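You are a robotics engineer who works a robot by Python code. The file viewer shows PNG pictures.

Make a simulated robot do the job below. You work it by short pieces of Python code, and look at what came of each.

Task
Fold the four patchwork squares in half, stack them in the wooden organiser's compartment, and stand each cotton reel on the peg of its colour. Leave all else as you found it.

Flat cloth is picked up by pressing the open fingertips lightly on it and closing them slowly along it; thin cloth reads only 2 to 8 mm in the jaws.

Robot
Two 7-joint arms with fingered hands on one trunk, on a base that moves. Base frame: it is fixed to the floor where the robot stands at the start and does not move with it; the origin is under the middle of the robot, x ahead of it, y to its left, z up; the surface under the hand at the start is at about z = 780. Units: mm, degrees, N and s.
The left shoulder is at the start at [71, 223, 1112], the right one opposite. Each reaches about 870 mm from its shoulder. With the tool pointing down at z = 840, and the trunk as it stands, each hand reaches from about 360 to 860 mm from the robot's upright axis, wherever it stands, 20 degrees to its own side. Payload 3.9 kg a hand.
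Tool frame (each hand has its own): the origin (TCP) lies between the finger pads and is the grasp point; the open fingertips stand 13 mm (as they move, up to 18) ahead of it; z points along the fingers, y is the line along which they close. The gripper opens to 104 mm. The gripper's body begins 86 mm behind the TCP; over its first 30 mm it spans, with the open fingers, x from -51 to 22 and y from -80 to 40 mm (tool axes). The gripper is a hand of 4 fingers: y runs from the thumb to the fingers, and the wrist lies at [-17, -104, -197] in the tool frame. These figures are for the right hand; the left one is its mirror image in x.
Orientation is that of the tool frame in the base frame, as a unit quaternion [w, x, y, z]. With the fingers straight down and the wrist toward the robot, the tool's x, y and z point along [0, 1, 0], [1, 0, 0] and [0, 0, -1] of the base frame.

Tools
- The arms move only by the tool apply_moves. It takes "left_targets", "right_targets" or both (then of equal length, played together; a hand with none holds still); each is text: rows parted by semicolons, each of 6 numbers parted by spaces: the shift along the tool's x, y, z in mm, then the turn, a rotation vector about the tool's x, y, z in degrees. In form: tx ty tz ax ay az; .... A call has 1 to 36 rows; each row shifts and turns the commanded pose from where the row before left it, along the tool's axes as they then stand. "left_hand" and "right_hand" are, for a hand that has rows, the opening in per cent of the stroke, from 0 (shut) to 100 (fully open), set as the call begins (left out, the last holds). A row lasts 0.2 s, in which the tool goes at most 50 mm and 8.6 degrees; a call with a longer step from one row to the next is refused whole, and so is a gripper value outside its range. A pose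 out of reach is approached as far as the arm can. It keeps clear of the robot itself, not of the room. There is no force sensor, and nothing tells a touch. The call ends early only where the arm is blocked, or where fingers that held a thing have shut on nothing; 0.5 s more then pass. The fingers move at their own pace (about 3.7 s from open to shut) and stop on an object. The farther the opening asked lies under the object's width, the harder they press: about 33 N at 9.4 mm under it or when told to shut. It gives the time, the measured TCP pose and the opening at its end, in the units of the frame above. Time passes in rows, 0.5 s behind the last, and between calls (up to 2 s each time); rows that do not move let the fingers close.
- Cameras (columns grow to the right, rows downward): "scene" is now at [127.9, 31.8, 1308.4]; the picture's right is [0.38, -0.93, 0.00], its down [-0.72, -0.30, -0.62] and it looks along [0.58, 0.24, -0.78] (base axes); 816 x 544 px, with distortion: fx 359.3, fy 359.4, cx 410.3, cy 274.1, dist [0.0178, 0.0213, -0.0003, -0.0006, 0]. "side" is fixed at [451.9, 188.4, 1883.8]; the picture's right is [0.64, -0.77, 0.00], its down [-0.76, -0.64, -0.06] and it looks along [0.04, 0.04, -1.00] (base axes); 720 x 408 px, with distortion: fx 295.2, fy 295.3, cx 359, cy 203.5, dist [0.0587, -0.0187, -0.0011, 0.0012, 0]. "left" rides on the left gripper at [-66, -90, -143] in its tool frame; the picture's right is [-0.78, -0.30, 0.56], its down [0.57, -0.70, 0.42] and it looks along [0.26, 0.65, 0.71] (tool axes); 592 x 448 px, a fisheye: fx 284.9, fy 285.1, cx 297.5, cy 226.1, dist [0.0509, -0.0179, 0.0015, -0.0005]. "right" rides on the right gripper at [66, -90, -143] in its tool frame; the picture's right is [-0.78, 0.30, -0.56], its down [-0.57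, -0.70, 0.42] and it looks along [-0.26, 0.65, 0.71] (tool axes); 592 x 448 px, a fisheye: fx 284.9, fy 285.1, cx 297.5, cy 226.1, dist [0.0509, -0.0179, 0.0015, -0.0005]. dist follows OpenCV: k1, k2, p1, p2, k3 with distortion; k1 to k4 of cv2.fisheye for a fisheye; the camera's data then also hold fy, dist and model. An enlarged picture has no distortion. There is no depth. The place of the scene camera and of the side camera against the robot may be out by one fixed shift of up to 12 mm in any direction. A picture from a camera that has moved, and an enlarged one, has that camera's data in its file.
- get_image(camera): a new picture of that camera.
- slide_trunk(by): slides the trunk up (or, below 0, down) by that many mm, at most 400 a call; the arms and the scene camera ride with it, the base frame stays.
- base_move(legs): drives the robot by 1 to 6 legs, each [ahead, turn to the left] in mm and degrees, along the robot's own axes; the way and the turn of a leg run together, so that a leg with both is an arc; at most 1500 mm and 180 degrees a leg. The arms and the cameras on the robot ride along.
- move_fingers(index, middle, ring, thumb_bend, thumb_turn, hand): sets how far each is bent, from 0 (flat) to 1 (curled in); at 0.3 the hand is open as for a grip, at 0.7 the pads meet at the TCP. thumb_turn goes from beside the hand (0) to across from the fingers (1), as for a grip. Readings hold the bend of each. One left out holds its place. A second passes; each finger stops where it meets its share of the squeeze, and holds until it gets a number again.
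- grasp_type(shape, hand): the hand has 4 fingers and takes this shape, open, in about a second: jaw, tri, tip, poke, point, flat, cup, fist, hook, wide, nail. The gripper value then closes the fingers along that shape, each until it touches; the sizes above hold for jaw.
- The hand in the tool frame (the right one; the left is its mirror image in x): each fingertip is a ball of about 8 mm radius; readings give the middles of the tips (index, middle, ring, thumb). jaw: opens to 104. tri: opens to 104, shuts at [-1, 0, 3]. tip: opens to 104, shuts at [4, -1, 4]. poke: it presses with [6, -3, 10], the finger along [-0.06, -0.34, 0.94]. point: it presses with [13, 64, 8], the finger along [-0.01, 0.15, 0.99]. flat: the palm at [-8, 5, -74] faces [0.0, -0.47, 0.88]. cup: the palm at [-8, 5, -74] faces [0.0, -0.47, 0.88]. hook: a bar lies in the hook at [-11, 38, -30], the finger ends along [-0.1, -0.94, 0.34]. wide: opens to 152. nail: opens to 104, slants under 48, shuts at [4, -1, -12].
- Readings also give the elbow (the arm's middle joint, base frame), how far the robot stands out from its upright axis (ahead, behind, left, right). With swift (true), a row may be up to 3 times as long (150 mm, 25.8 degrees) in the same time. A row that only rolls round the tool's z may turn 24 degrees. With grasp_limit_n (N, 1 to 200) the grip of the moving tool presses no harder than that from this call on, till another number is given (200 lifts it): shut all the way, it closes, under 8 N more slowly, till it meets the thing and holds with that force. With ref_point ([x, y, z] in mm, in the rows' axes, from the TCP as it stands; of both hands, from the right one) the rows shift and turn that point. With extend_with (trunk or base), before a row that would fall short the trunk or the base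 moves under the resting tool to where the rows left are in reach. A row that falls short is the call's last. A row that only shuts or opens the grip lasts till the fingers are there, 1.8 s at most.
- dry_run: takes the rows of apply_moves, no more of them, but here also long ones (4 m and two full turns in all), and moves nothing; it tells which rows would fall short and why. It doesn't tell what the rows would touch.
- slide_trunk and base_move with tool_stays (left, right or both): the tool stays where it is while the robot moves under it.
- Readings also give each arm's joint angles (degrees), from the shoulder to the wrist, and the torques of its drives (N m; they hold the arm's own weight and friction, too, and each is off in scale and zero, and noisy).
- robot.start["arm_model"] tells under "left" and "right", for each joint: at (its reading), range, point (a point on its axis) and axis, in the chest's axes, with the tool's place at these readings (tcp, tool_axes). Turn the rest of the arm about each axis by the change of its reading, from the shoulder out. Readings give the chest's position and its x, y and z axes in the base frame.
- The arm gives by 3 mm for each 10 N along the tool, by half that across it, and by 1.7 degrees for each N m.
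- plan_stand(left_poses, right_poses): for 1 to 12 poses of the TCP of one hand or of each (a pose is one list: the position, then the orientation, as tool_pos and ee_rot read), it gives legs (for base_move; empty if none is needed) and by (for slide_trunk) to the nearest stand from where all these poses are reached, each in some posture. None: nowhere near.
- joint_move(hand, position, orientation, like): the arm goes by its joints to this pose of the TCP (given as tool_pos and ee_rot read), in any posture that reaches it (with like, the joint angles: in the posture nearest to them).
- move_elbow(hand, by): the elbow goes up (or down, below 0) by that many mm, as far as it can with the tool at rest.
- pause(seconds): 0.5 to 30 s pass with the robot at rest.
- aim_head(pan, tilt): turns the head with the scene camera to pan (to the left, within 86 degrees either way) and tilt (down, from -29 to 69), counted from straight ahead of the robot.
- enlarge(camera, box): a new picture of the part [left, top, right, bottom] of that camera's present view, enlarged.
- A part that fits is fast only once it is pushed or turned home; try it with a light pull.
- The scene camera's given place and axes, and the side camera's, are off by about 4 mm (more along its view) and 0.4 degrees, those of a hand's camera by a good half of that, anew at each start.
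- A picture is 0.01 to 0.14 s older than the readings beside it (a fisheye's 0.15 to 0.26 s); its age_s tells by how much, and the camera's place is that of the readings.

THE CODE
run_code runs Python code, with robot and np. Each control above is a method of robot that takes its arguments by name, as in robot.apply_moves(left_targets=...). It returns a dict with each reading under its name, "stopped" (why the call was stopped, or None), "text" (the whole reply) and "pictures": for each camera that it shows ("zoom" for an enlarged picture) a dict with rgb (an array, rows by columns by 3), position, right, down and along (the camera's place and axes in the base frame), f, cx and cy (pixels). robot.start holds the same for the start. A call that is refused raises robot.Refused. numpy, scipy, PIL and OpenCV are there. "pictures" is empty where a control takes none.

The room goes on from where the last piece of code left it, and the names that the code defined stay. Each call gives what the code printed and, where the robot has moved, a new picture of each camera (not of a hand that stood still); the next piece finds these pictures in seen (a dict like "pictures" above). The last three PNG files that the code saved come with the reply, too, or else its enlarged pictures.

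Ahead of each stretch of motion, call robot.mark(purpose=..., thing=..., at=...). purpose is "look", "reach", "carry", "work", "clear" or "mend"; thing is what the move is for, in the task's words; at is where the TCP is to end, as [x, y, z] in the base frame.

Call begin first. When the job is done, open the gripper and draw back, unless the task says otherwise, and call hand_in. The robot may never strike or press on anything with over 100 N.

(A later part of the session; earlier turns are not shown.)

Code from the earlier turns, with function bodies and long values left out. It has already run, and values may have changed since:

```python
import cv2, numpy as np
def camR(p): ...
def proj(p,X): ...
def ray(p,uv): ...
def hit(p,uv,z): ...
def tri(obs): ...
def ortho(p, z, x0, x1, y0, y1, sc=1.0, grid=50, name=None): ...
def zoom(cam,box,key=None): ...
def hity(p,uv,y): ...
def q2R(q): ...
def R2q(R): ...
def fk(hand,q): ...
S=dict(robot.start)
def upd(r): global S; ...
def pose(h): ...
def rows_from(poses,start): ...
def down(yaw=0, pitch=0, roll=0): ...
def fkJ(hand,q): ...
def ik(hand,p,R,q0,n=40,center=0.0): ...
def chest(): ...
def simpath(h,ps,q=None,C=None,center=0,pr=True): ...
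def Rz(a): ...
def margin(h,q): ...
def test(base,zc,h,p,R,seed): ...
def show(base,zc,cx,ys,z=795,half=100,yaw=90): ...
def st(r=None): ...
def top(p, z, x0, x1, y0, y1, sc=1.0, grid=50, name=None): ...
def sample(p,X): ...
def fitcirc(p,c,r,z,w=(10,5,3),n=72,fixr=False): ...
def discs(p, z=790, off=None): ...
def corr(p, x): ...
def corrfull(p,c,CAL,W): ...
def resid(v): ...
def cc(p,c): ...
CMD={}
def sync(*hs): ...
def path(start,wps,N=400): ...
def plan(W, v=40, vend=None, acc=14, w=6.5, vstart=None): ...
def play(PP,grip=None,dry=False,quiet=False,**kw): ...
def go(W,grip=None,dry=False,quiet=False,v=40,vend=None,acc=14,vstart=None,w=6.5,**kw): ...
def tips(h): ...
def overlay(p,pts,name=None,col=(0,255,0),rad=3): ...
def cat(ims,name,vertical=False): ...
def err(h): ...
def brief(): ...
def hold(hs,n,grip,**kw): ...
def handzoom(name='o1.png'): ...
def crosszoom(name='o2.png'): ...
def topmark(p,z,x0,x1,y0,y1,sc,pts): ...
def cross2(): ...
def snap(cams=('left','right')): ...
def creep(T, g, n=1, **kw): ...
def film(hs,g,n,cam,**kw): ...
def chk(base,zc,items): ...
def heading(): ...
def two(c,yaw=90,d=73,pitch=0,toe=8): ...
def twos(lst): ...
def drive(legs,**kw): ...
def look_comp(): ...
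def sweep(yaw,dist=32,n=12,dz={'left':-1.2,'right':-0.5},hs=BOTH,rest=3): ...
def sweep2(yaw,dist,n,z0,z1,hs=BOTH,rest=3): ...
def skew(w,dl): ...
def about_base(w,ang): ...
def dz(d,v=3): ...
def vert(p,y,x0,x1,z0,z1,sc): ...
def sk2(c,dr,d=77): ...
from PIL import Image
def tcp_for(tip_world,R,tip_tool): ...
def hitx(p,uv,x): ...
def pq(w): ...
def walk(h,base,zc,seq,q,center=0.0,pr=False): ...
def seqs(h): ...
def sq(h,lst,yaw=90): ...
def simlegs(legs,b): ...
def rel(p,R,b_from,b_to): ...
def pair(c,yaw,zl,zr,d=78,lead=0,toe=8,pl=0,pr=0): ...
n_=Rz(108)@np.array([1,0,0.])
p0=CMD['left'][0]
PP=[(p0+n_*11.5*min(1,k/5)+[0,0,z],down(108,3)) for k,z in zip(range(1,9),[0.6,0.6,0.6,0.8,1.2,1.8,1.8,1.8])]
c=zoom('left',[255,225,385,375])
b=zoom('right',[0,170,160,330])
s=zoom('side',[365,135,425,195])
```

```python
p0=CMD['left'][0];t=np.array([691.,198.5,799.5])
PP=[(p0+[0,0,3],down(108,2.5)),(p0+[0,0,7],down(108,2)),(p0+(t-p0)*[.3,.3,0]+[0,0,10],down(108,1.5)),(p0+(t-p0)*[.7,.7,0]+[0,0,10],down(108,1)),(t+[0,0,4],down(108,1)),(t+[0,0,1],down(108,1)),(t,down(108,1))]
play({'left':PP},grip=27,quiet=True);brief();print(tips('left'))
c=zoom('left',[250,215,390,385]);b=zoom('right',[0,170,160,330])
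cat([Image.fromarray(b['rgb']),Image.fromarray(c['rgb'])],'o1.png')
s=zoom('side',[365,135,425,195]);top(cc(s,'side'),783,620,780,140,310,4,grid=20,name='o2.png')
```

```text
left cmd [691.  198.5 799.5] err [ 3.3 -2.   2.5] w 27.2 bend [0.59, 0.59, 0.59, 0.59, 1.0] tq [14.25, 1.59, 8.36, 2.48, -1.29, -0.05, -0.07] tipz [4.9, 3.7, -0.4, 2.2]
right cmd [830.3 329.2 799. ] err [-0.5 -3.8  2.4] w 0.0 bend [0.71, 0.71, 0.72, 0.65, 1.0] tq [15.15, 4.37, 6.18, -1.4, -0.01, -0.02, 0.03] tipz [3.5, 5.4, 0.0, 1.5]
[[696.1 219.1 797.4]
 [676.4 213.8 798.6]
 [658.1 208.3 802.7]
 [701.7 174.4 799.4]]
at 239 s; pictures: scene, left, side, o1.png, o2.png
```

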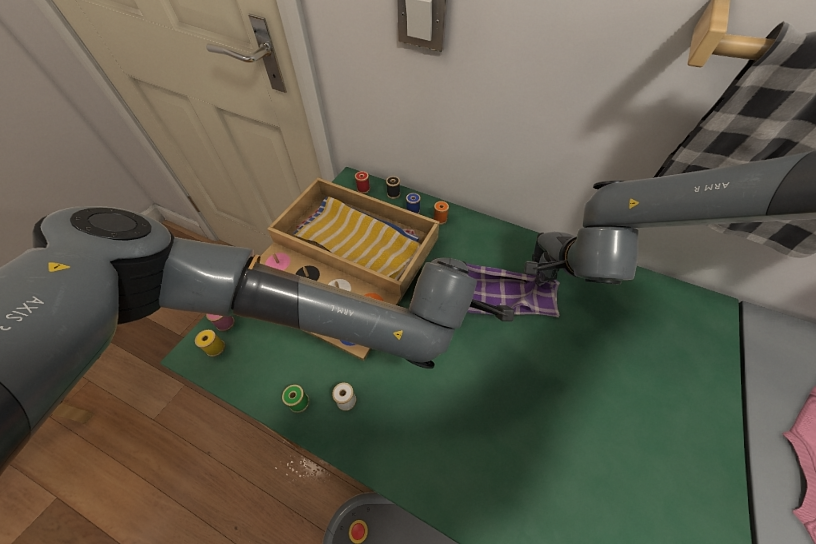

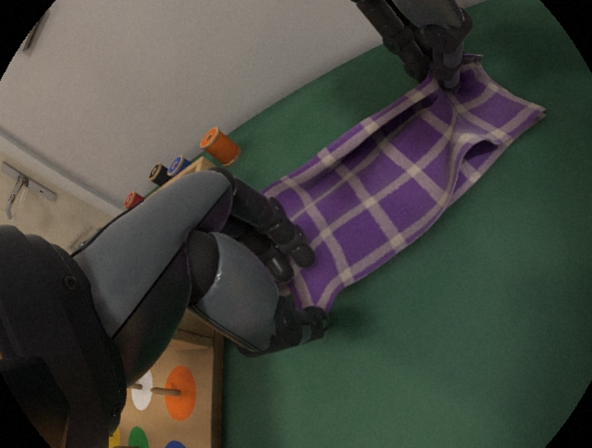

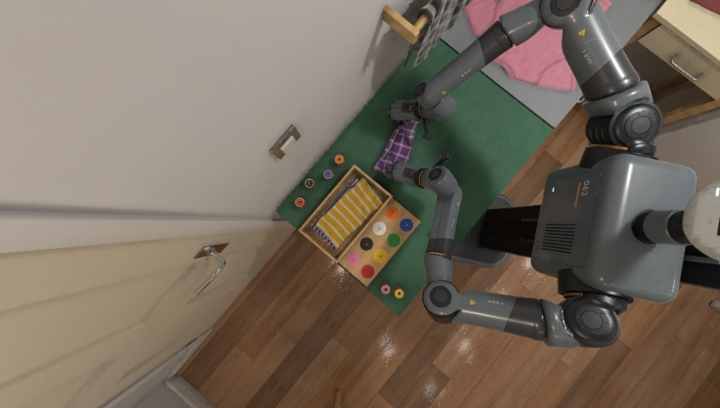

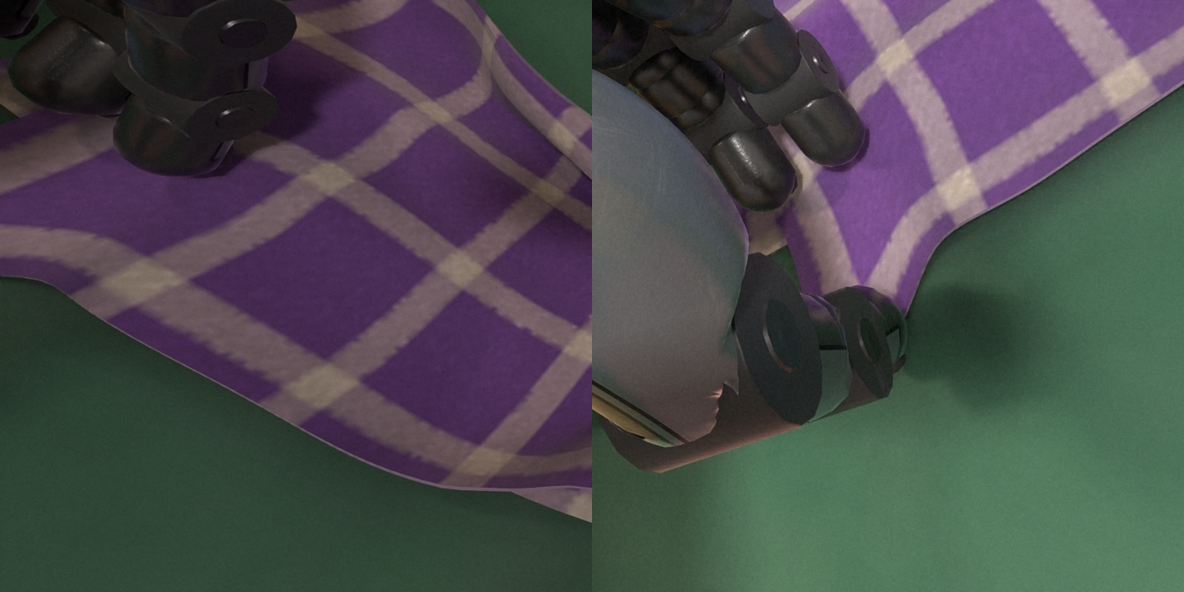

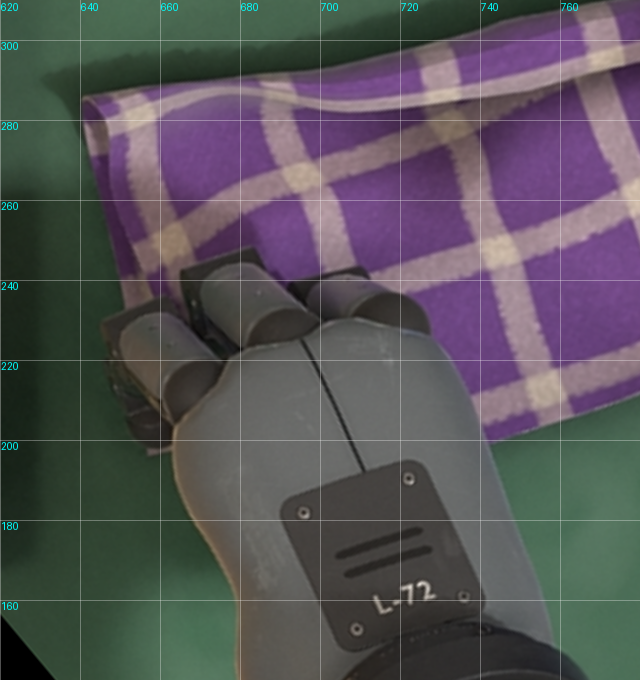

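```python
go({'left':[(np.array([685,197.5,799.]),down(108,1.6)),(np.array([685,197.5,794.3]),down(108,1.6))]},v=4,vend=2,quiet=True);brief();print(pose('left')[0],S['left_fingertips'])
c=zoom('left',[260,235,360,355]);b=zoom('right',[15,180,115,280])
cat([Image.fromarray(b['rgb']),Image.fromarray(c['rgb'])],'o1.png')
```

```text
left cmd [685.  197.5 794.3] err [ 2.5 -2.5  4. ] w 27.8 bend [0.6, 0.59, 0.59, 0.59, 1.0] tq [12.88, 2.49, 6.98, 2.53, -0.93, -0.06, -0.02] tipz [4.9, 4.1, -0.4, 2.2]
right cmd [830.3 329.2 799. ] err [-0.5 -4.1  2.8] w 0.0 bend [0.71, 0.71, 0.72, 0.65, 1.0] tq [14.06, 4.48, 5.86, -1.5, -0.05, -0.11, 0.11] tipz [3.5, 5.4, 0.0, 1.5]
[687.5 195.  798.3] [[-8.8, 20.8, 4.9], [10.8, 20.5, 4.1], [30.7, 22.5, -0.4], [-0.1, -23.3, 2.2]]
at 240 s; pictures: scene, left, side, o1.png
```

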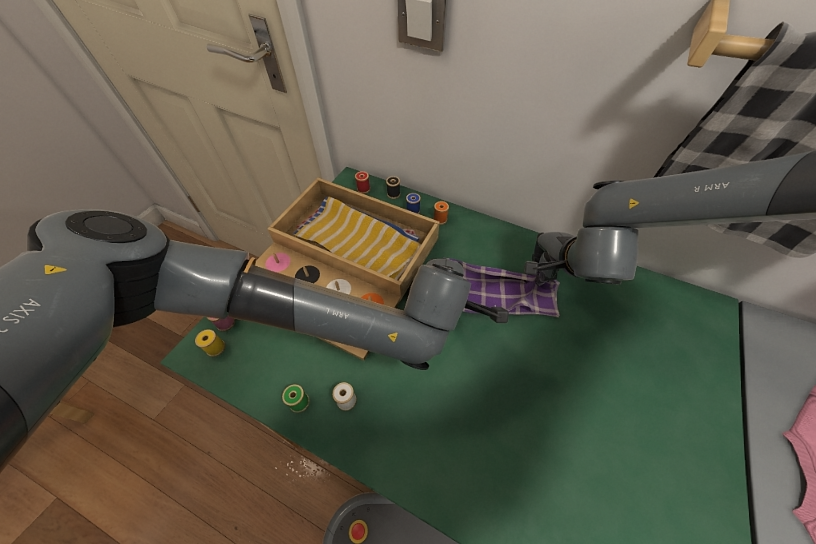

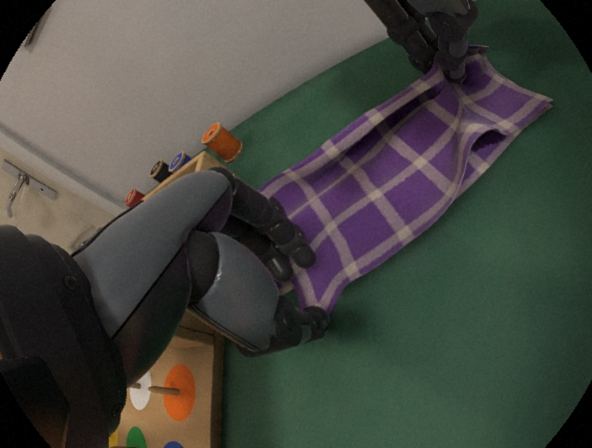

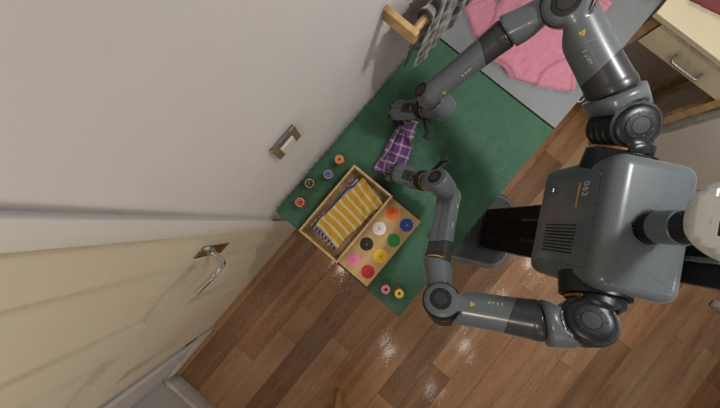

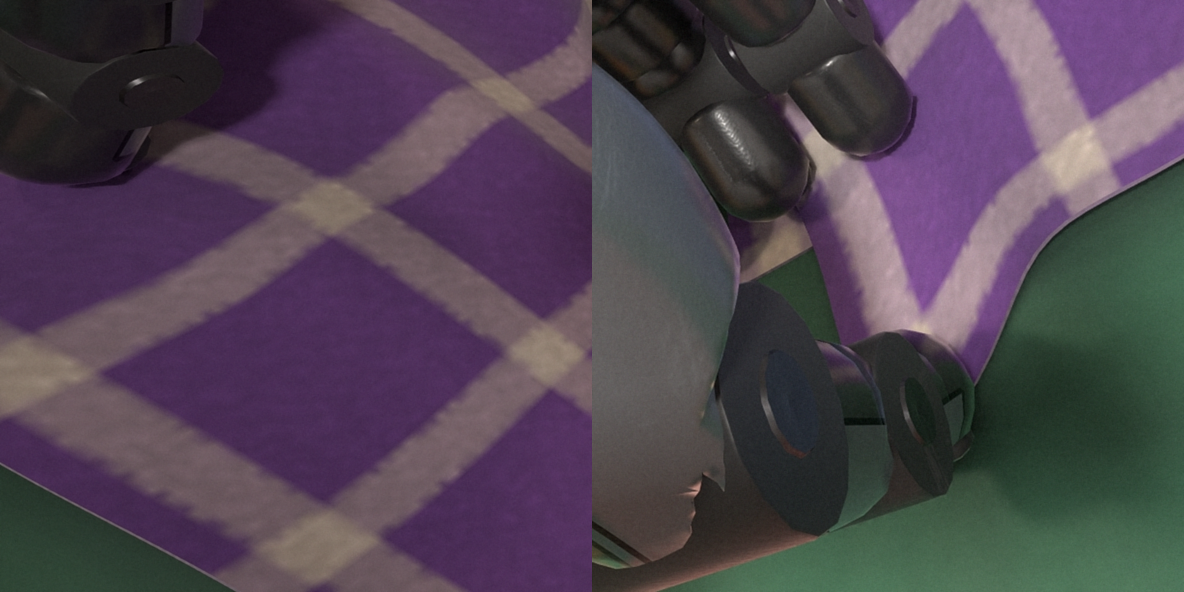

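```python
p0=CMD['left'][0]
PP=[(p0+n_*13*min(1,k/5)+[0,0,z],down(108,1.6)) for k,z in zip(range(1,9),[0,0,0,0,0.2,0.8,1.2,1.2])]
play({'left':PP},grip=0,quiet=True);brief();print(pose('left')[0],S['left_fingertips'])
c=zoom('left',[255,225,385,375]);b=zoom('right',[0,150,160,310])
cat([Image.fromarray(b['rgb']),Image.fromarray(c['rgb'])],'o1.png')
s=zoom('side',[365,135,425,195]);top(cc(s,'side'),783,620,780,140,310,4,grid=20,name='o2.png')
```

```text
left cmd [681.  209.9 795.5] err [ 3.6 -2.4  3.1] w 0.0 bend [0.71, 0.71, 0.72, 0.7, 1.0] tq [14.16, 2.92, 7.74, 1.72, -1.18, -0.22, -0.01] tipz [3.0, 4.4, 1.1, 1.7]
right cmd [830.3 329.2 799. ] err [-0.4 -4.   2.7] w 0.0 bend [0.71, 0.71, 0.72, 0.65, 1.0] tq [14.62, 5.11, 5.86, -1.32, -0.05, 0.0, 0.07] tipz [3.5, 5.4, 0.0, 1.5]
[684.6 207.5 798.6] [[-7.2, 0.0, 3.0], [11.4, 2.0, 4.4], [28.5, 0.7, 1.1], [2.0, -2.6, 1.7]]
at 242 s; pictures: scene, left, side, o1.png, o2.png
```

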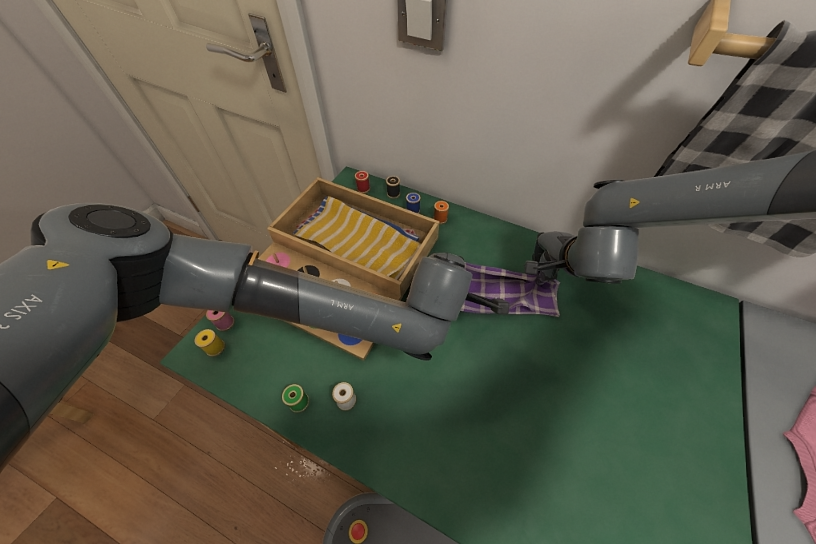

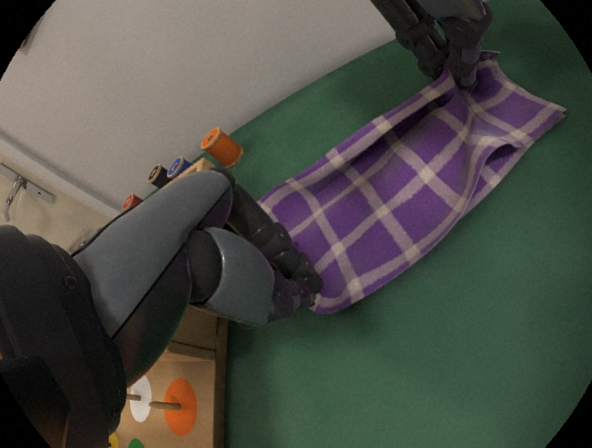

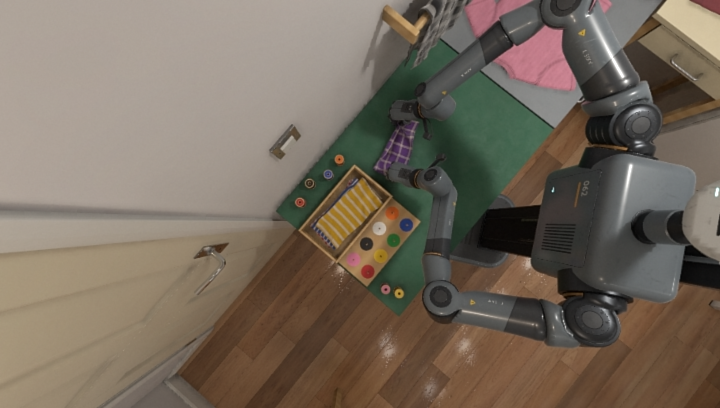

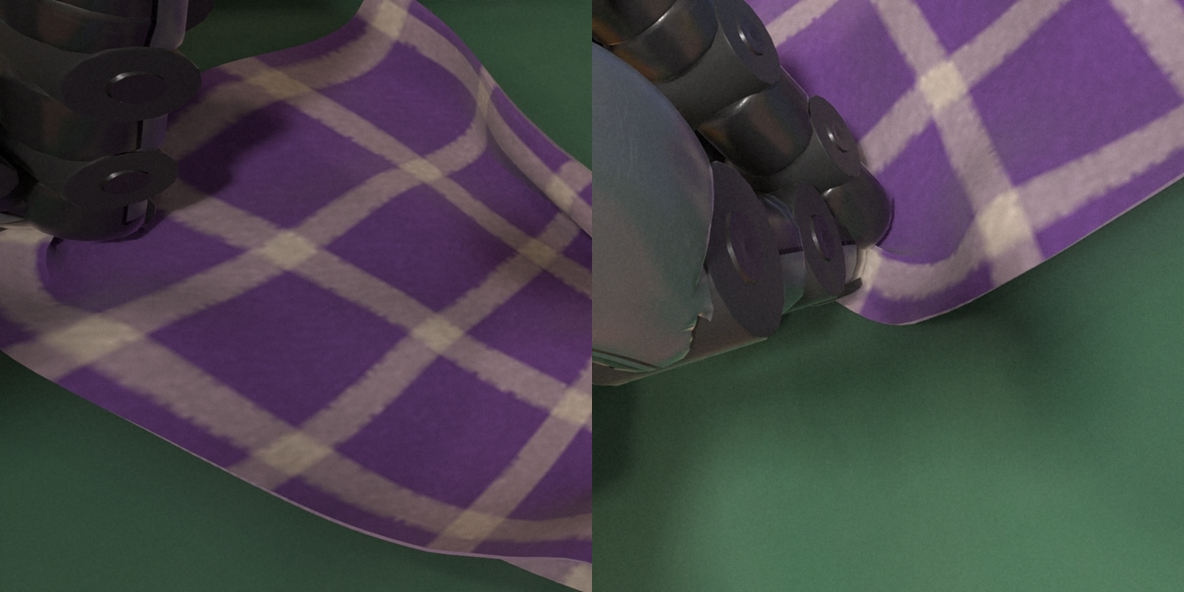

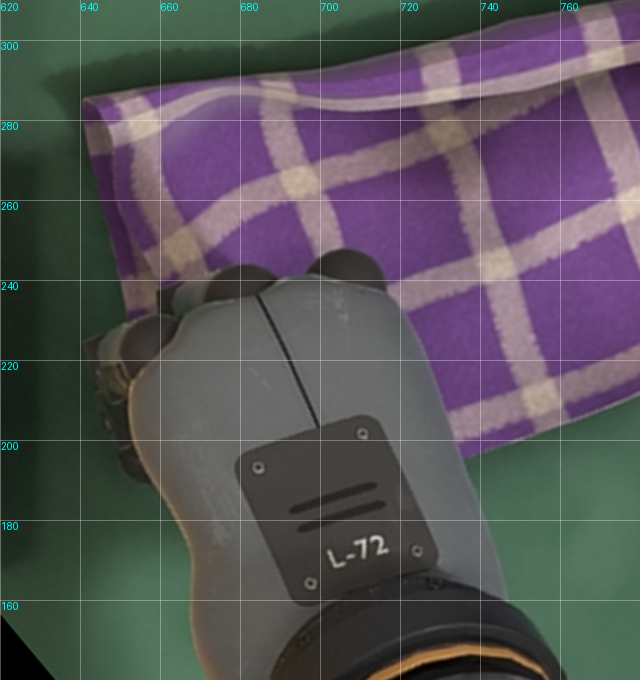

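```python
p0=CMD['left'][0]
go({'left':[(p0+[-4,4,26],down(108,1.6))]},v=8,vend=4,quiet=True);brief();print(pose('left')[0],S['left_fingertips'])
c=zoom('left',[235,205,415,385]);b=zoom('right',[0,130,190,320])
cat([Image.fromarray(b['rgb']),Image.fromarray(c['rgb'])],'o1.png')
s=zoom('side',[365,135,425,195]);top(cc(s,'side'),783,620,780,140,310,4,grid=20,name='o2.png')
```

```text
left cmd [677.  213.9 821.5] err [ 2.5 -2.7  2.7] w 0.0 bend [0.7, 0.71, 0.71, 0.7, 1.0] tq [15.16, 2.42, 8.72, 2.16, -1.27, -0.12, -0.02] tipz [4.4, 3.9, 1.1, 3.0]
right cmd [830.3 329.2 799. ] err [-0.6 -3.8  2.5] w 0.0 bend [0.71, 0.71, 0.72, 0.65, 1.0] tq [14.83, 4.17, 6.3, -1.18, 0.0, -0.04, 0.1] tipz [3.5, 5.4, 0.0, 1.5]
[679.5 211.2 824.2] [[-7.4, 4.7, 4.4], [10.9, 3.4, 3.9], [31.0, 4.8, 1.1], [1.4, -5.2, 3.0]]
at 243 s; pictures: scene, left, side, o1.png, o2.png
```

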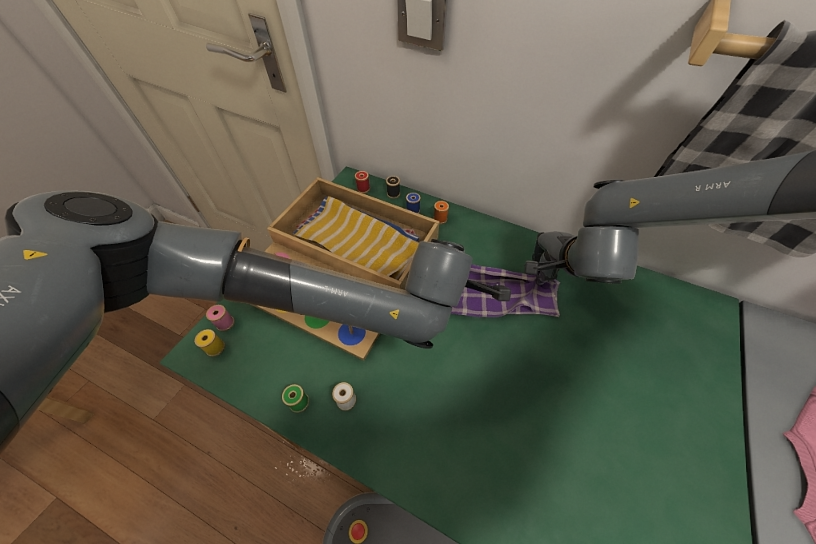

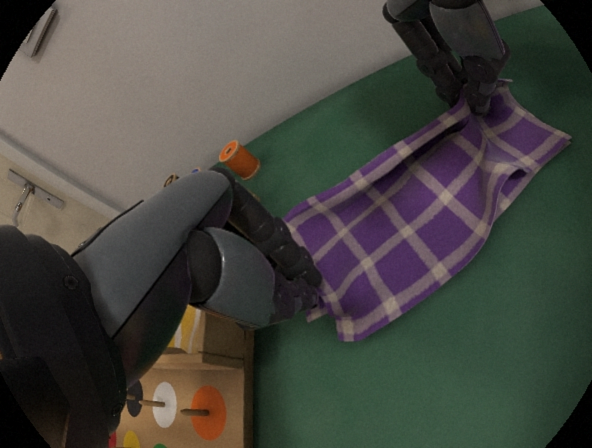

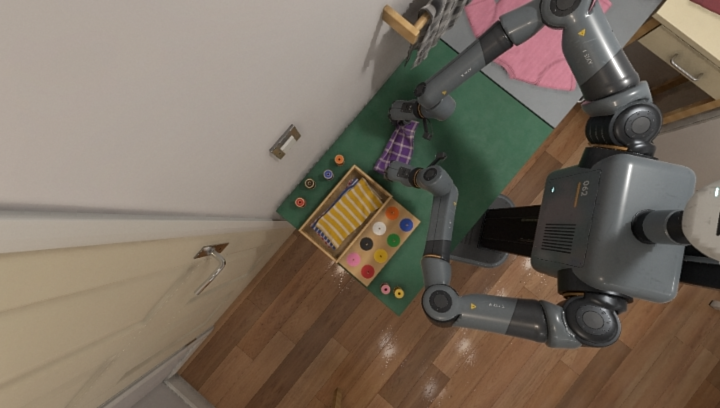

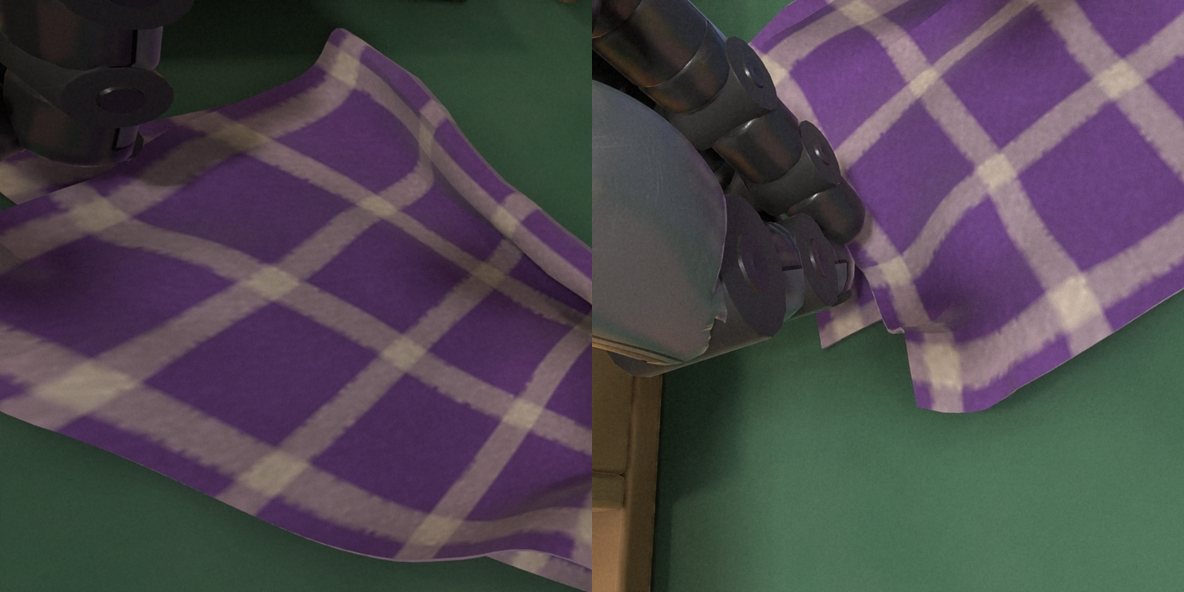

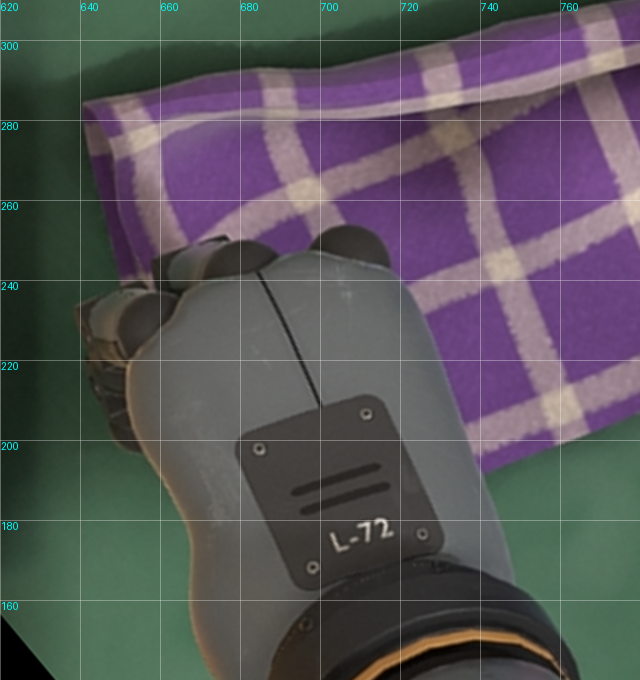

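```python
c=zoom('left',[270,170,500,370]);C=cc(c,'left');top(C,782,640,800,150,320,4.4,grid=20,name='o1.png')
b=zoom('right',[0,130,260,380]);B=cc(b,'right');top(B,782,640,800,150,320,4.4,grid=20,name='o2.png')
a=zoom('scene',[440,255,520,330]);top(cc(a,'scene'),782,640,800,150,320,4.4,grid=20,name='o3.png')
```

```text
at 243 s; pictures: o1.png, o2.png, o3.png
```

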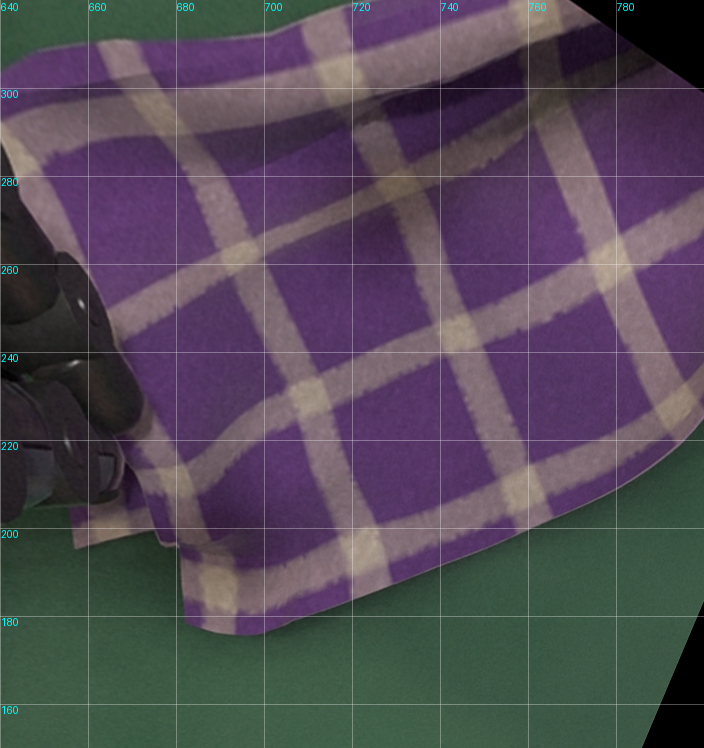

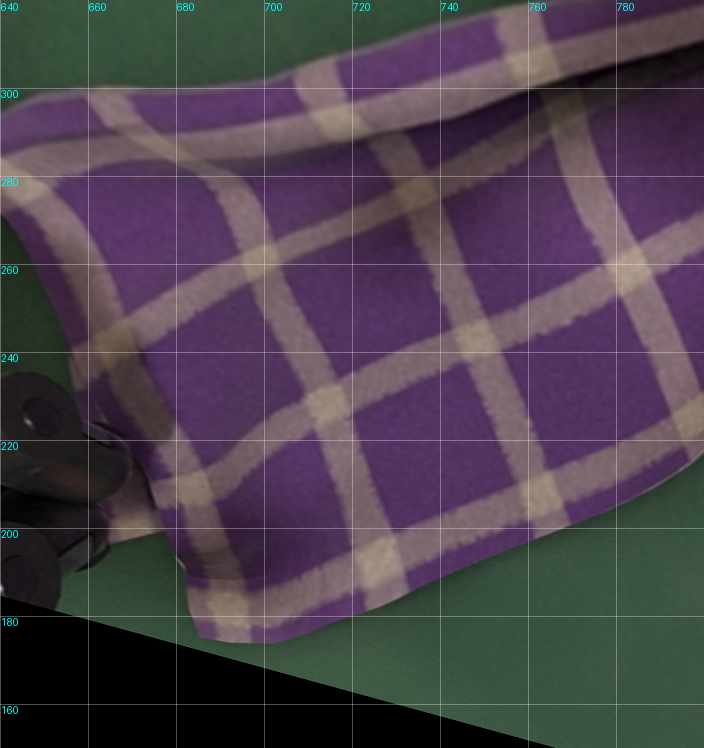

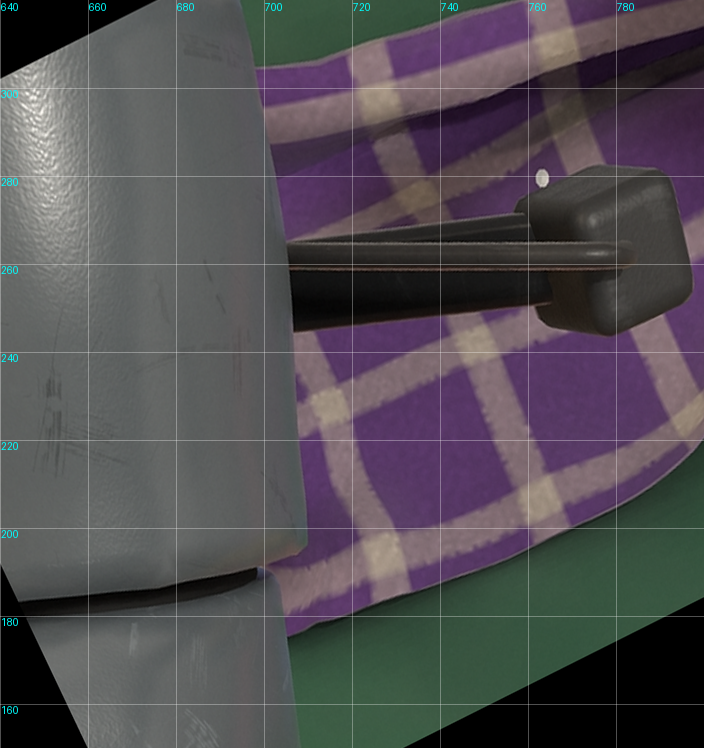

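```python
th=np.array([0,-15.5,2.7]);e0=np.array([3,-2.4,2.4])
def tc(thumb,R_,tht=th): return np.array(thumb,float)-R_@tht-e0
R6=down(108,6)
# thumb centre touches a single layer at told z ~795.3
go({'left':[(tc([712,192,816],R6),down(108,5)),(tc([727,191.5,803],R6),R6),(tc([727,191.5,793.6],R6),R6)]},grip=14,v=14,vend=2,quiet=True);brief();print(tips('left'))
c=zoom('left',[250,215,390,385]);Image.fromarray(c['rgb']).save('o1.png')
```

```text
left cmd [719.3 208.3 795.5] err [ 4.  -3.2  4.1] w 13.4 bend [0.64, 0.64, 0.64, 0.65, 1.0] tq [12.83, 1.76, 7.19, 2.35, -0.99, 0.06, -0.01] tipz [3.8, 5.0, 1.6, 3.5]
right cmd [830.3 329.2 799. ] err [-0.5 -4.5  2.8] w 0.0 bend [0.71, 0.71, 0.72, 0.65, 1.0] tq [14.41, 4.4, 6.54, -1.54, -0.06, -0.01, 0.1] tipz [3.5, 5.4, 0.0, 1.5]
[[726.  222.2 797.4]
 [708.5 216.9 796.2]
 [689.3 210.6 799.5]
 [727.6 189.9 794.5]]
at 245 s; pictures: scene, left, side, o1.png
```

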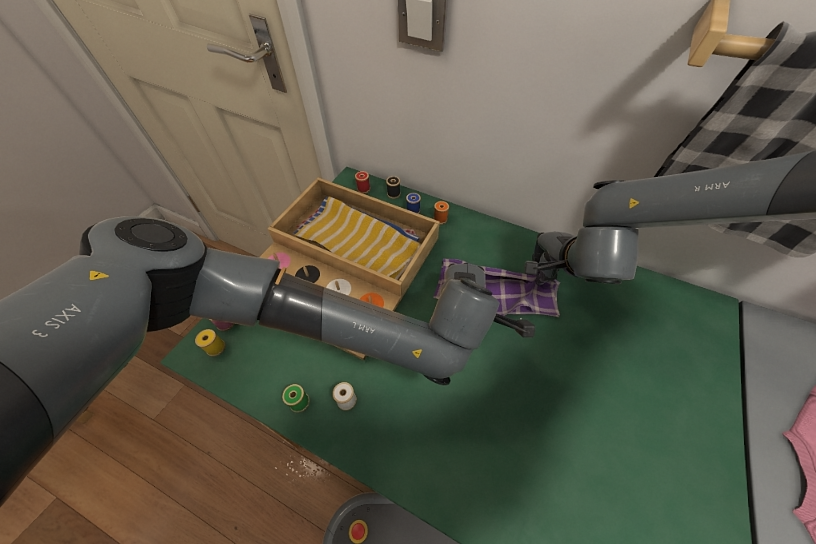

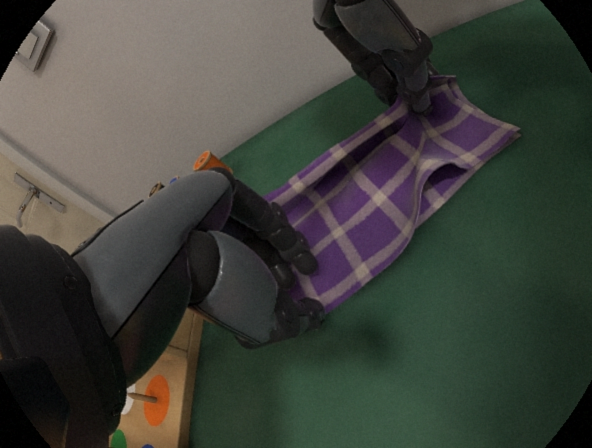

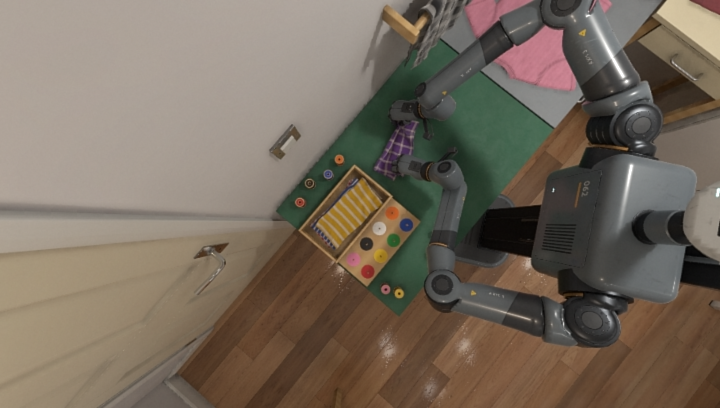

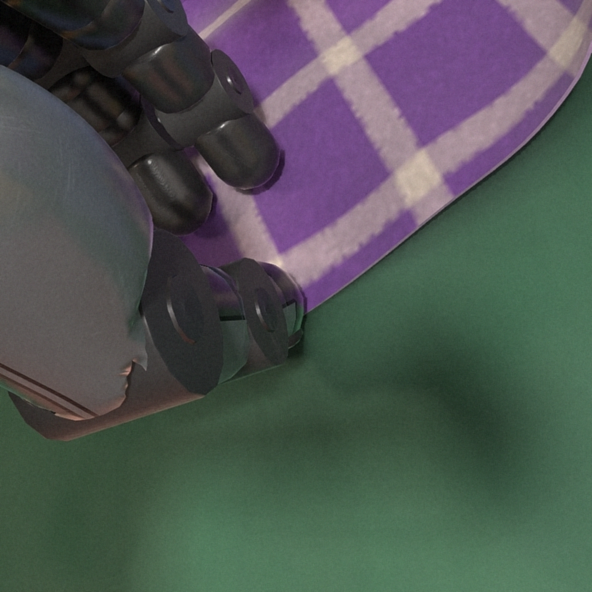

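```python
th=np.array(S['left_fingertips'][3]);t0=CMD['left'][0]+CMD['left'][1]@th   # commanded thumb centre
R9=down(108,9.5)
PP=[(t0-R9@th,R9)]+[(t0+np.array([-13,23.5,0])*k/6+[0,0,0.15*k]-R9@th,R9) for k in range(1,7)]
play({'left':PP},quiet=True);brief();print(tips('left'))
c=zoom('left',[235,170,435,385]);b=zoom('right',[0,130,230,360])
cat([Image.fromarray(b['rgb']),Image.fromarray(c['rgb'])],'o1.png')
s=zoom('side',[365,135,425,195]);top(cc(s,'side'),783,620,780,140,310,4,grid=20,name='o2.png')
```

```text
left cmd [706.4 231.5 797.4] err [ 3.3 -2.   2.8] w 13.4 bend [0.64, 0.64, 0.64, 0.64, 1.0] tq [14.5, 2.39, 7.93, 2.0, -1.32, -0.32, 0.0] tipz [3.8, 5.0, 1.6, 2.1]
right cmd [830.3 329.2 799. ] err [-0.4 -4.   2.3] w 0.0 bend [0.71, 0.71, 0.72, 0.65, 1.0] tq [14.76, 4.76, 6.25, -1.77, 0.0, -0.08, 0.09] tipz [3.5, 5.4, 0.0, 1.5]
[[712.4 246.7 798.9]
 [694.9 241.5 797.7]
 [675.7 235.1 801.1]
 [713.9 217.1 795.9]]
at 247 s; pictures: scene, left, side, o1.png, o2.png
```

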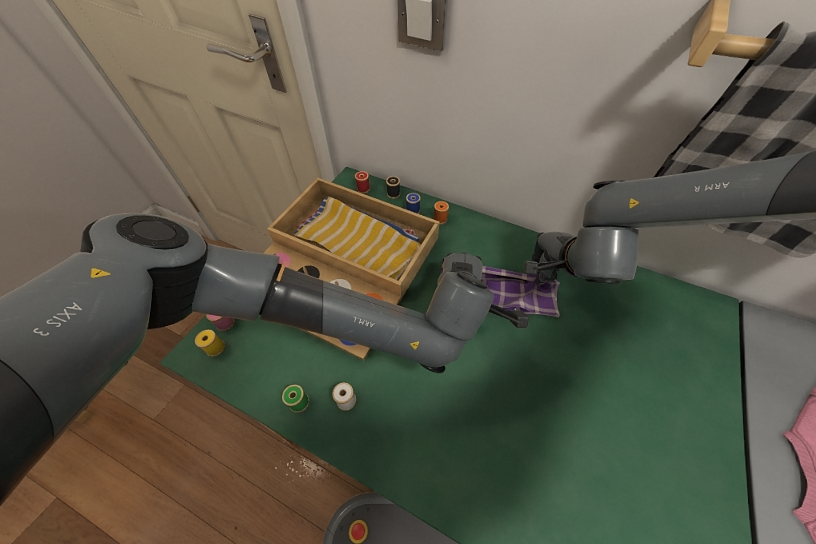

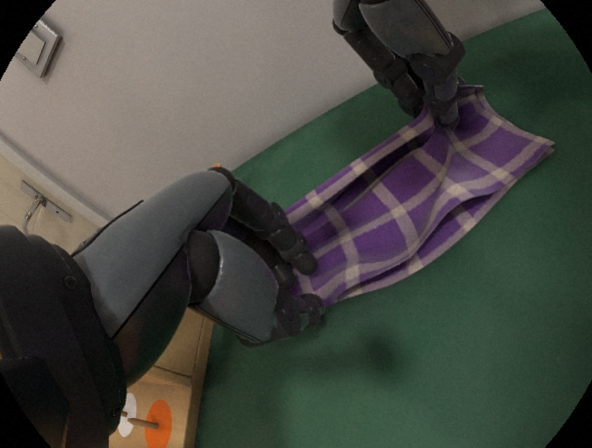

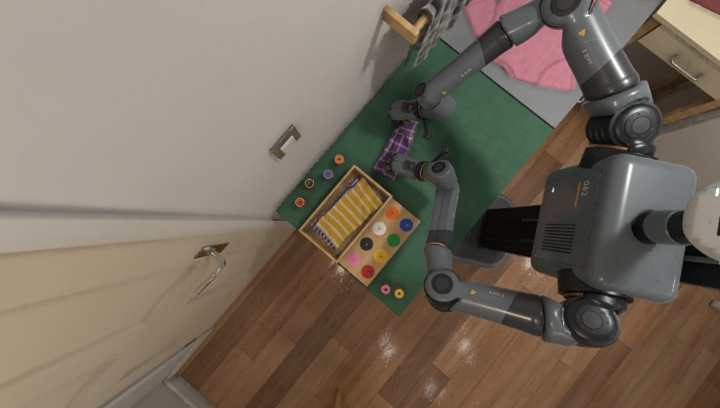

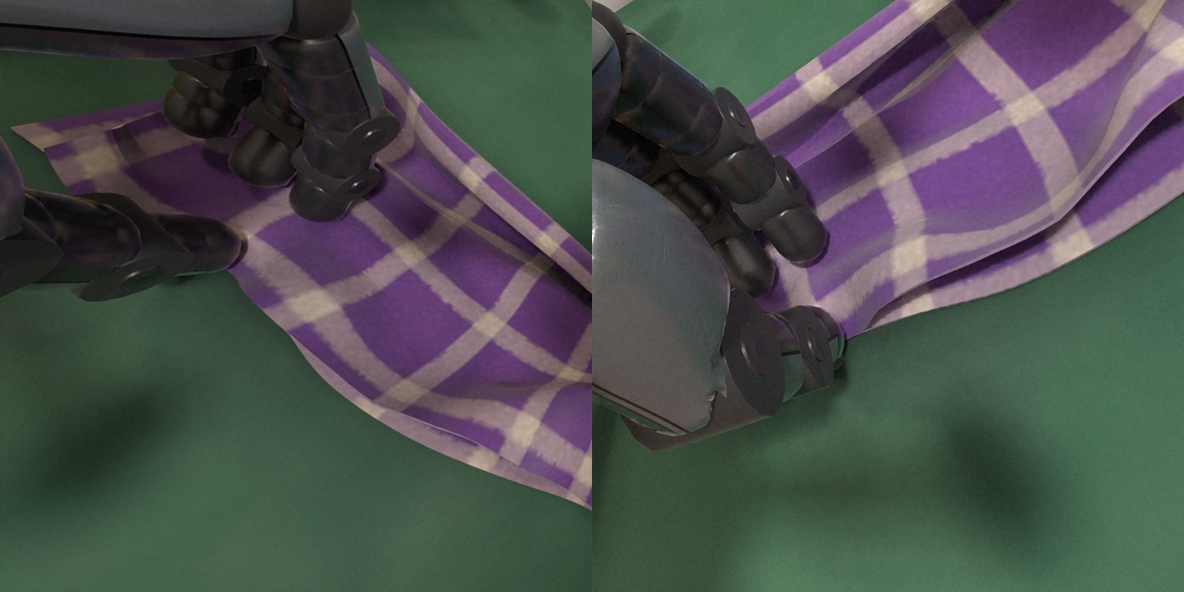

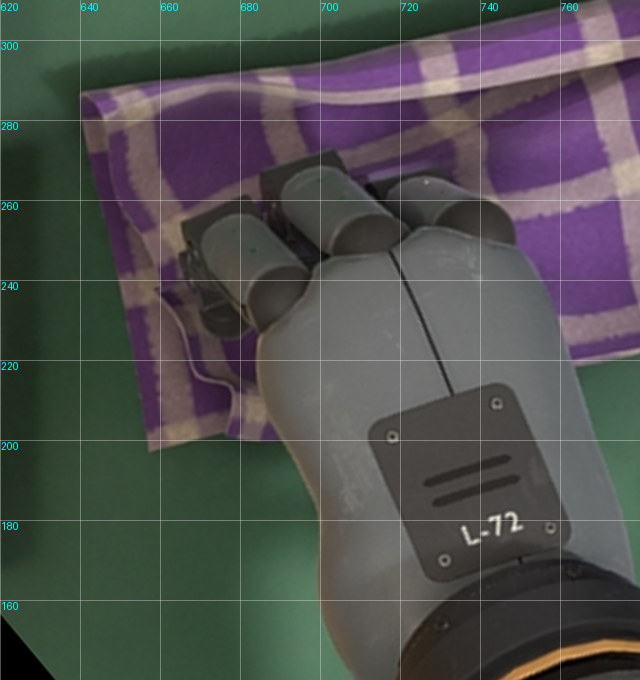

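```python
t0=CMD['left'][0]+CMD['left'][1]@np.array([0,-15,2.5])-[0,0,1.3]
PP=[]
for k in range(1,9):
    w=13.4+(45-13.4)*np.clip((k+0.2)/5.7,0,1);tht=np.array([0,-(w/2+8.3),3.0])
    R_=down(108,np.interp(w,[13,45],[7,3]));PP.append((t0-R_@tht,R_))
play({'left':PP},grip=43,quiet=True);brief();print(tips('left'))
c=zoom('left',[235,150,435,385]);b=zoom('right',[0,110,230,340])
cat([Image.fromarray(b['rgb']),Image.fromarray(c['rgb'])],'o1.png')
s=zoom('side',[365,135,425,195]);top(cc(s,'side'),783,620,780,160,330,4,grid=20,name='o2.png')
```

```text
left cmd [701.4 246.9 795.7] err [ 3.9 -2.9  3.1] w 42.9 bend [0.53, 0.53, 0.53, 0.53, 1.0] tq [14.25, 2.23, 7.53, 0.98, -1.28, -0.06, 0.04] tipz [3.8, 4.0, 0.7, 2.9]
right cmd [830.3 329.2 799. ] err [-0.3 -4.4  2.5] w 0.0 bend [0.71, 0.71, 0.72, 0.65, 1.0] tq [14.8, 4.33, 5.78, -0.95, 0.01, -0.03, -0.03] tipz [3.5, 5.4, 0.0, 1.5]
[[704.6 276.2 796.4]
 [684.8 269.5 796.2]
 [666.2 262.4 799.5]
 [714.6 215.  794.5]]
at 249 s; pictures: scene, left, side, o1.png, o2.png
```

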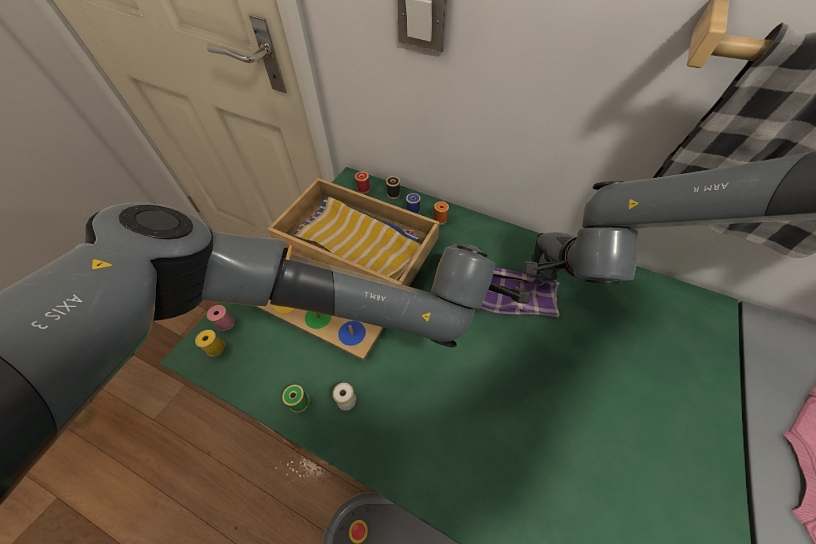

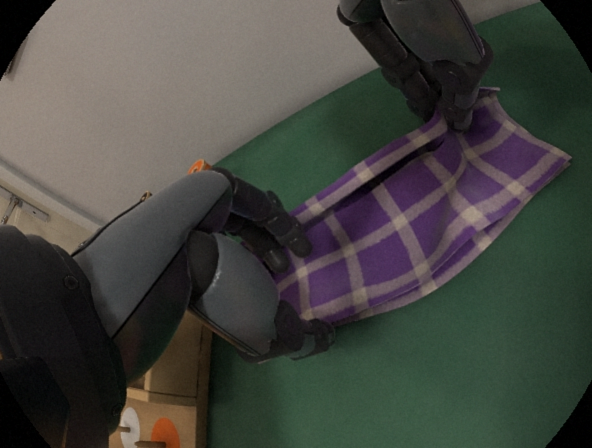

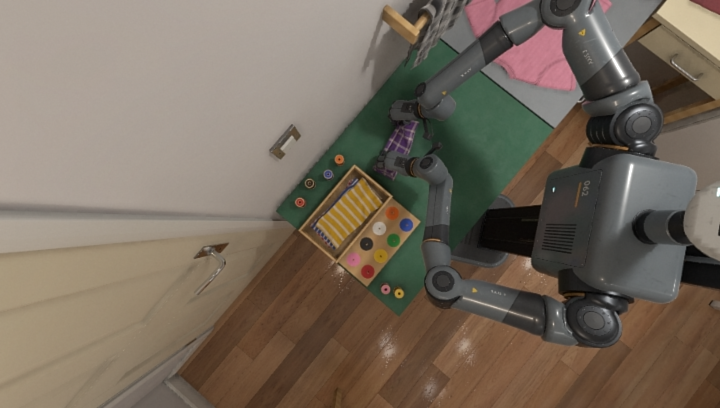

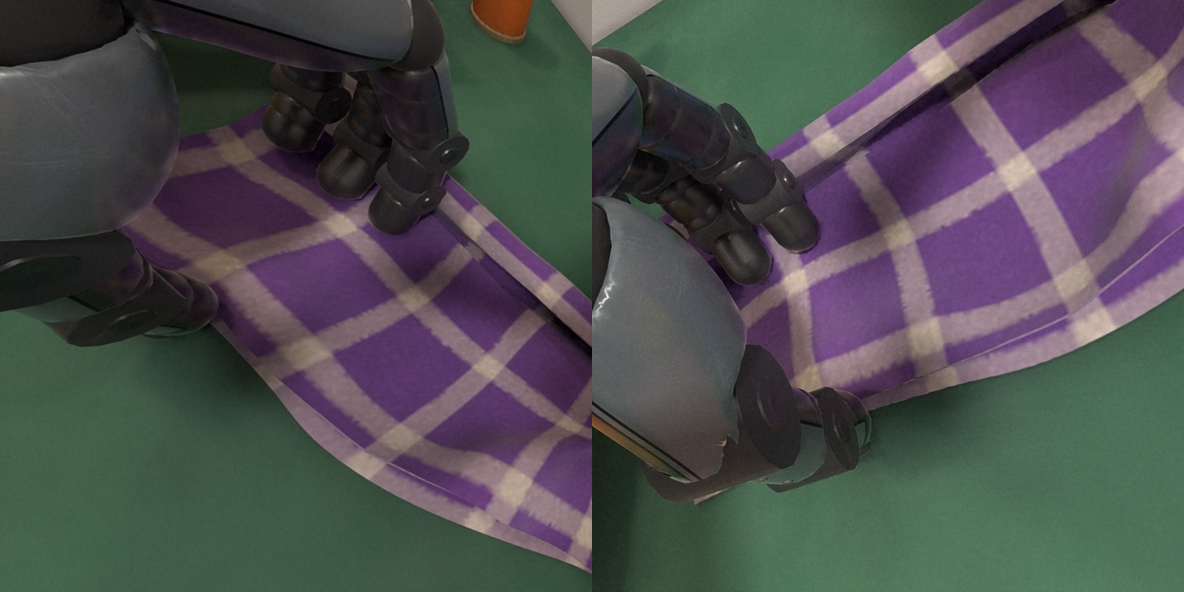

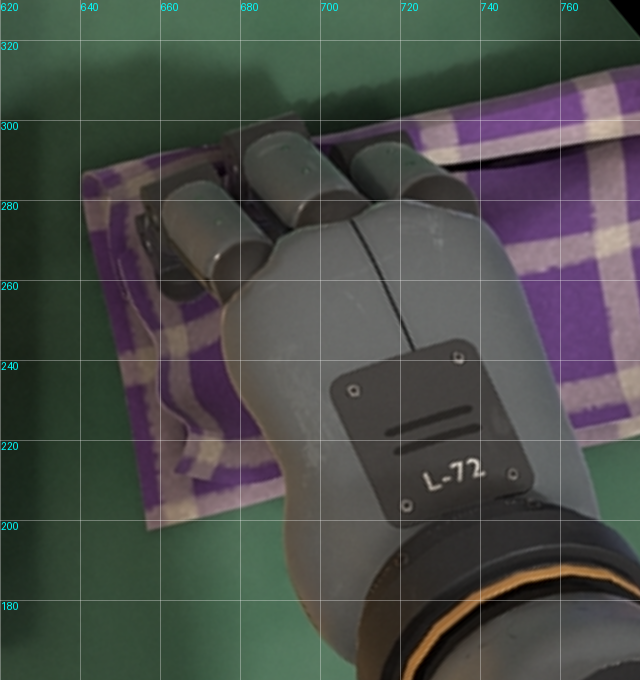

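```python
R3=down(108,3);tht=np.array([0,-29.8,3.0]);t0=CMD['left'][0]+CMD['left'][1]@tht
t1=t0+n_*11+[0,0,0.8]
PP=[(t0+[0,0,4.5]-R3@tht,R3),(t0+n_*6+[0,0,5]-R3@tht,R3),(t1+[0,0,3]-R3@tht,R3),(t1-R3@tht,R3)]
play({'left':PP},quiet=True);print(err('left'))
PP=[]
for k in range(1,8):
    w=43+(73-43)*np.clip((k+0.2)/5.4,0,1);tht=np.array([0,-(w/2+8.6),3.1])
    R_=down(108,np.interp(w,[43,73],[3,2.5]));PP.append((t1-R_@tht,R_))
play({'left':PP},grip=70,quiet=True);brief();print(tips('left'))
c=zoom('left',[215,130,435,400]);b=zoom('right',[0,90,240,330])
cat([Image.fromarray(b['rgb']),Image.fromarray(c['rgb'])],'o1.png')
s=zoom('side',[360,125,425,190]);top(cc(s,'side'),783,620,780,180,350,4,grid=20,name='o2.png')
```

```text
[ 3.4 -2.   3.4]
left cmd [693.3 271.9 797. ] err [ 2.8 -2.3  2.4] w 46.4 bend [0.53, 0.52, 0.55, 0.53, 1.0] tq [15.17, 1.77, 7.84, 1.08, -1.28, -0.04, 0.02] tipz [4.2, 3.4, 1.2, 1.7]
right cmd [830.3 329.2 799. ] err [-0.3 -4.2  2.4] w 0.0 bend [0.71, 0.71, 0.72, 0.65, 1.0] tq [14.94, 4.97, 6.69, -0.91, -0.04, -0.07, 0.02] tipz [3.5, 5.4, 0.0, 1.5]
[[696.7 301.2 796.6]
 [676.5 295.7 797.4]
 [656.7 286.3 799.5]
 [704.4 242.4 796.4]]
at 252 s; pictures: scene, left, side, o1.png, o2.png
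```

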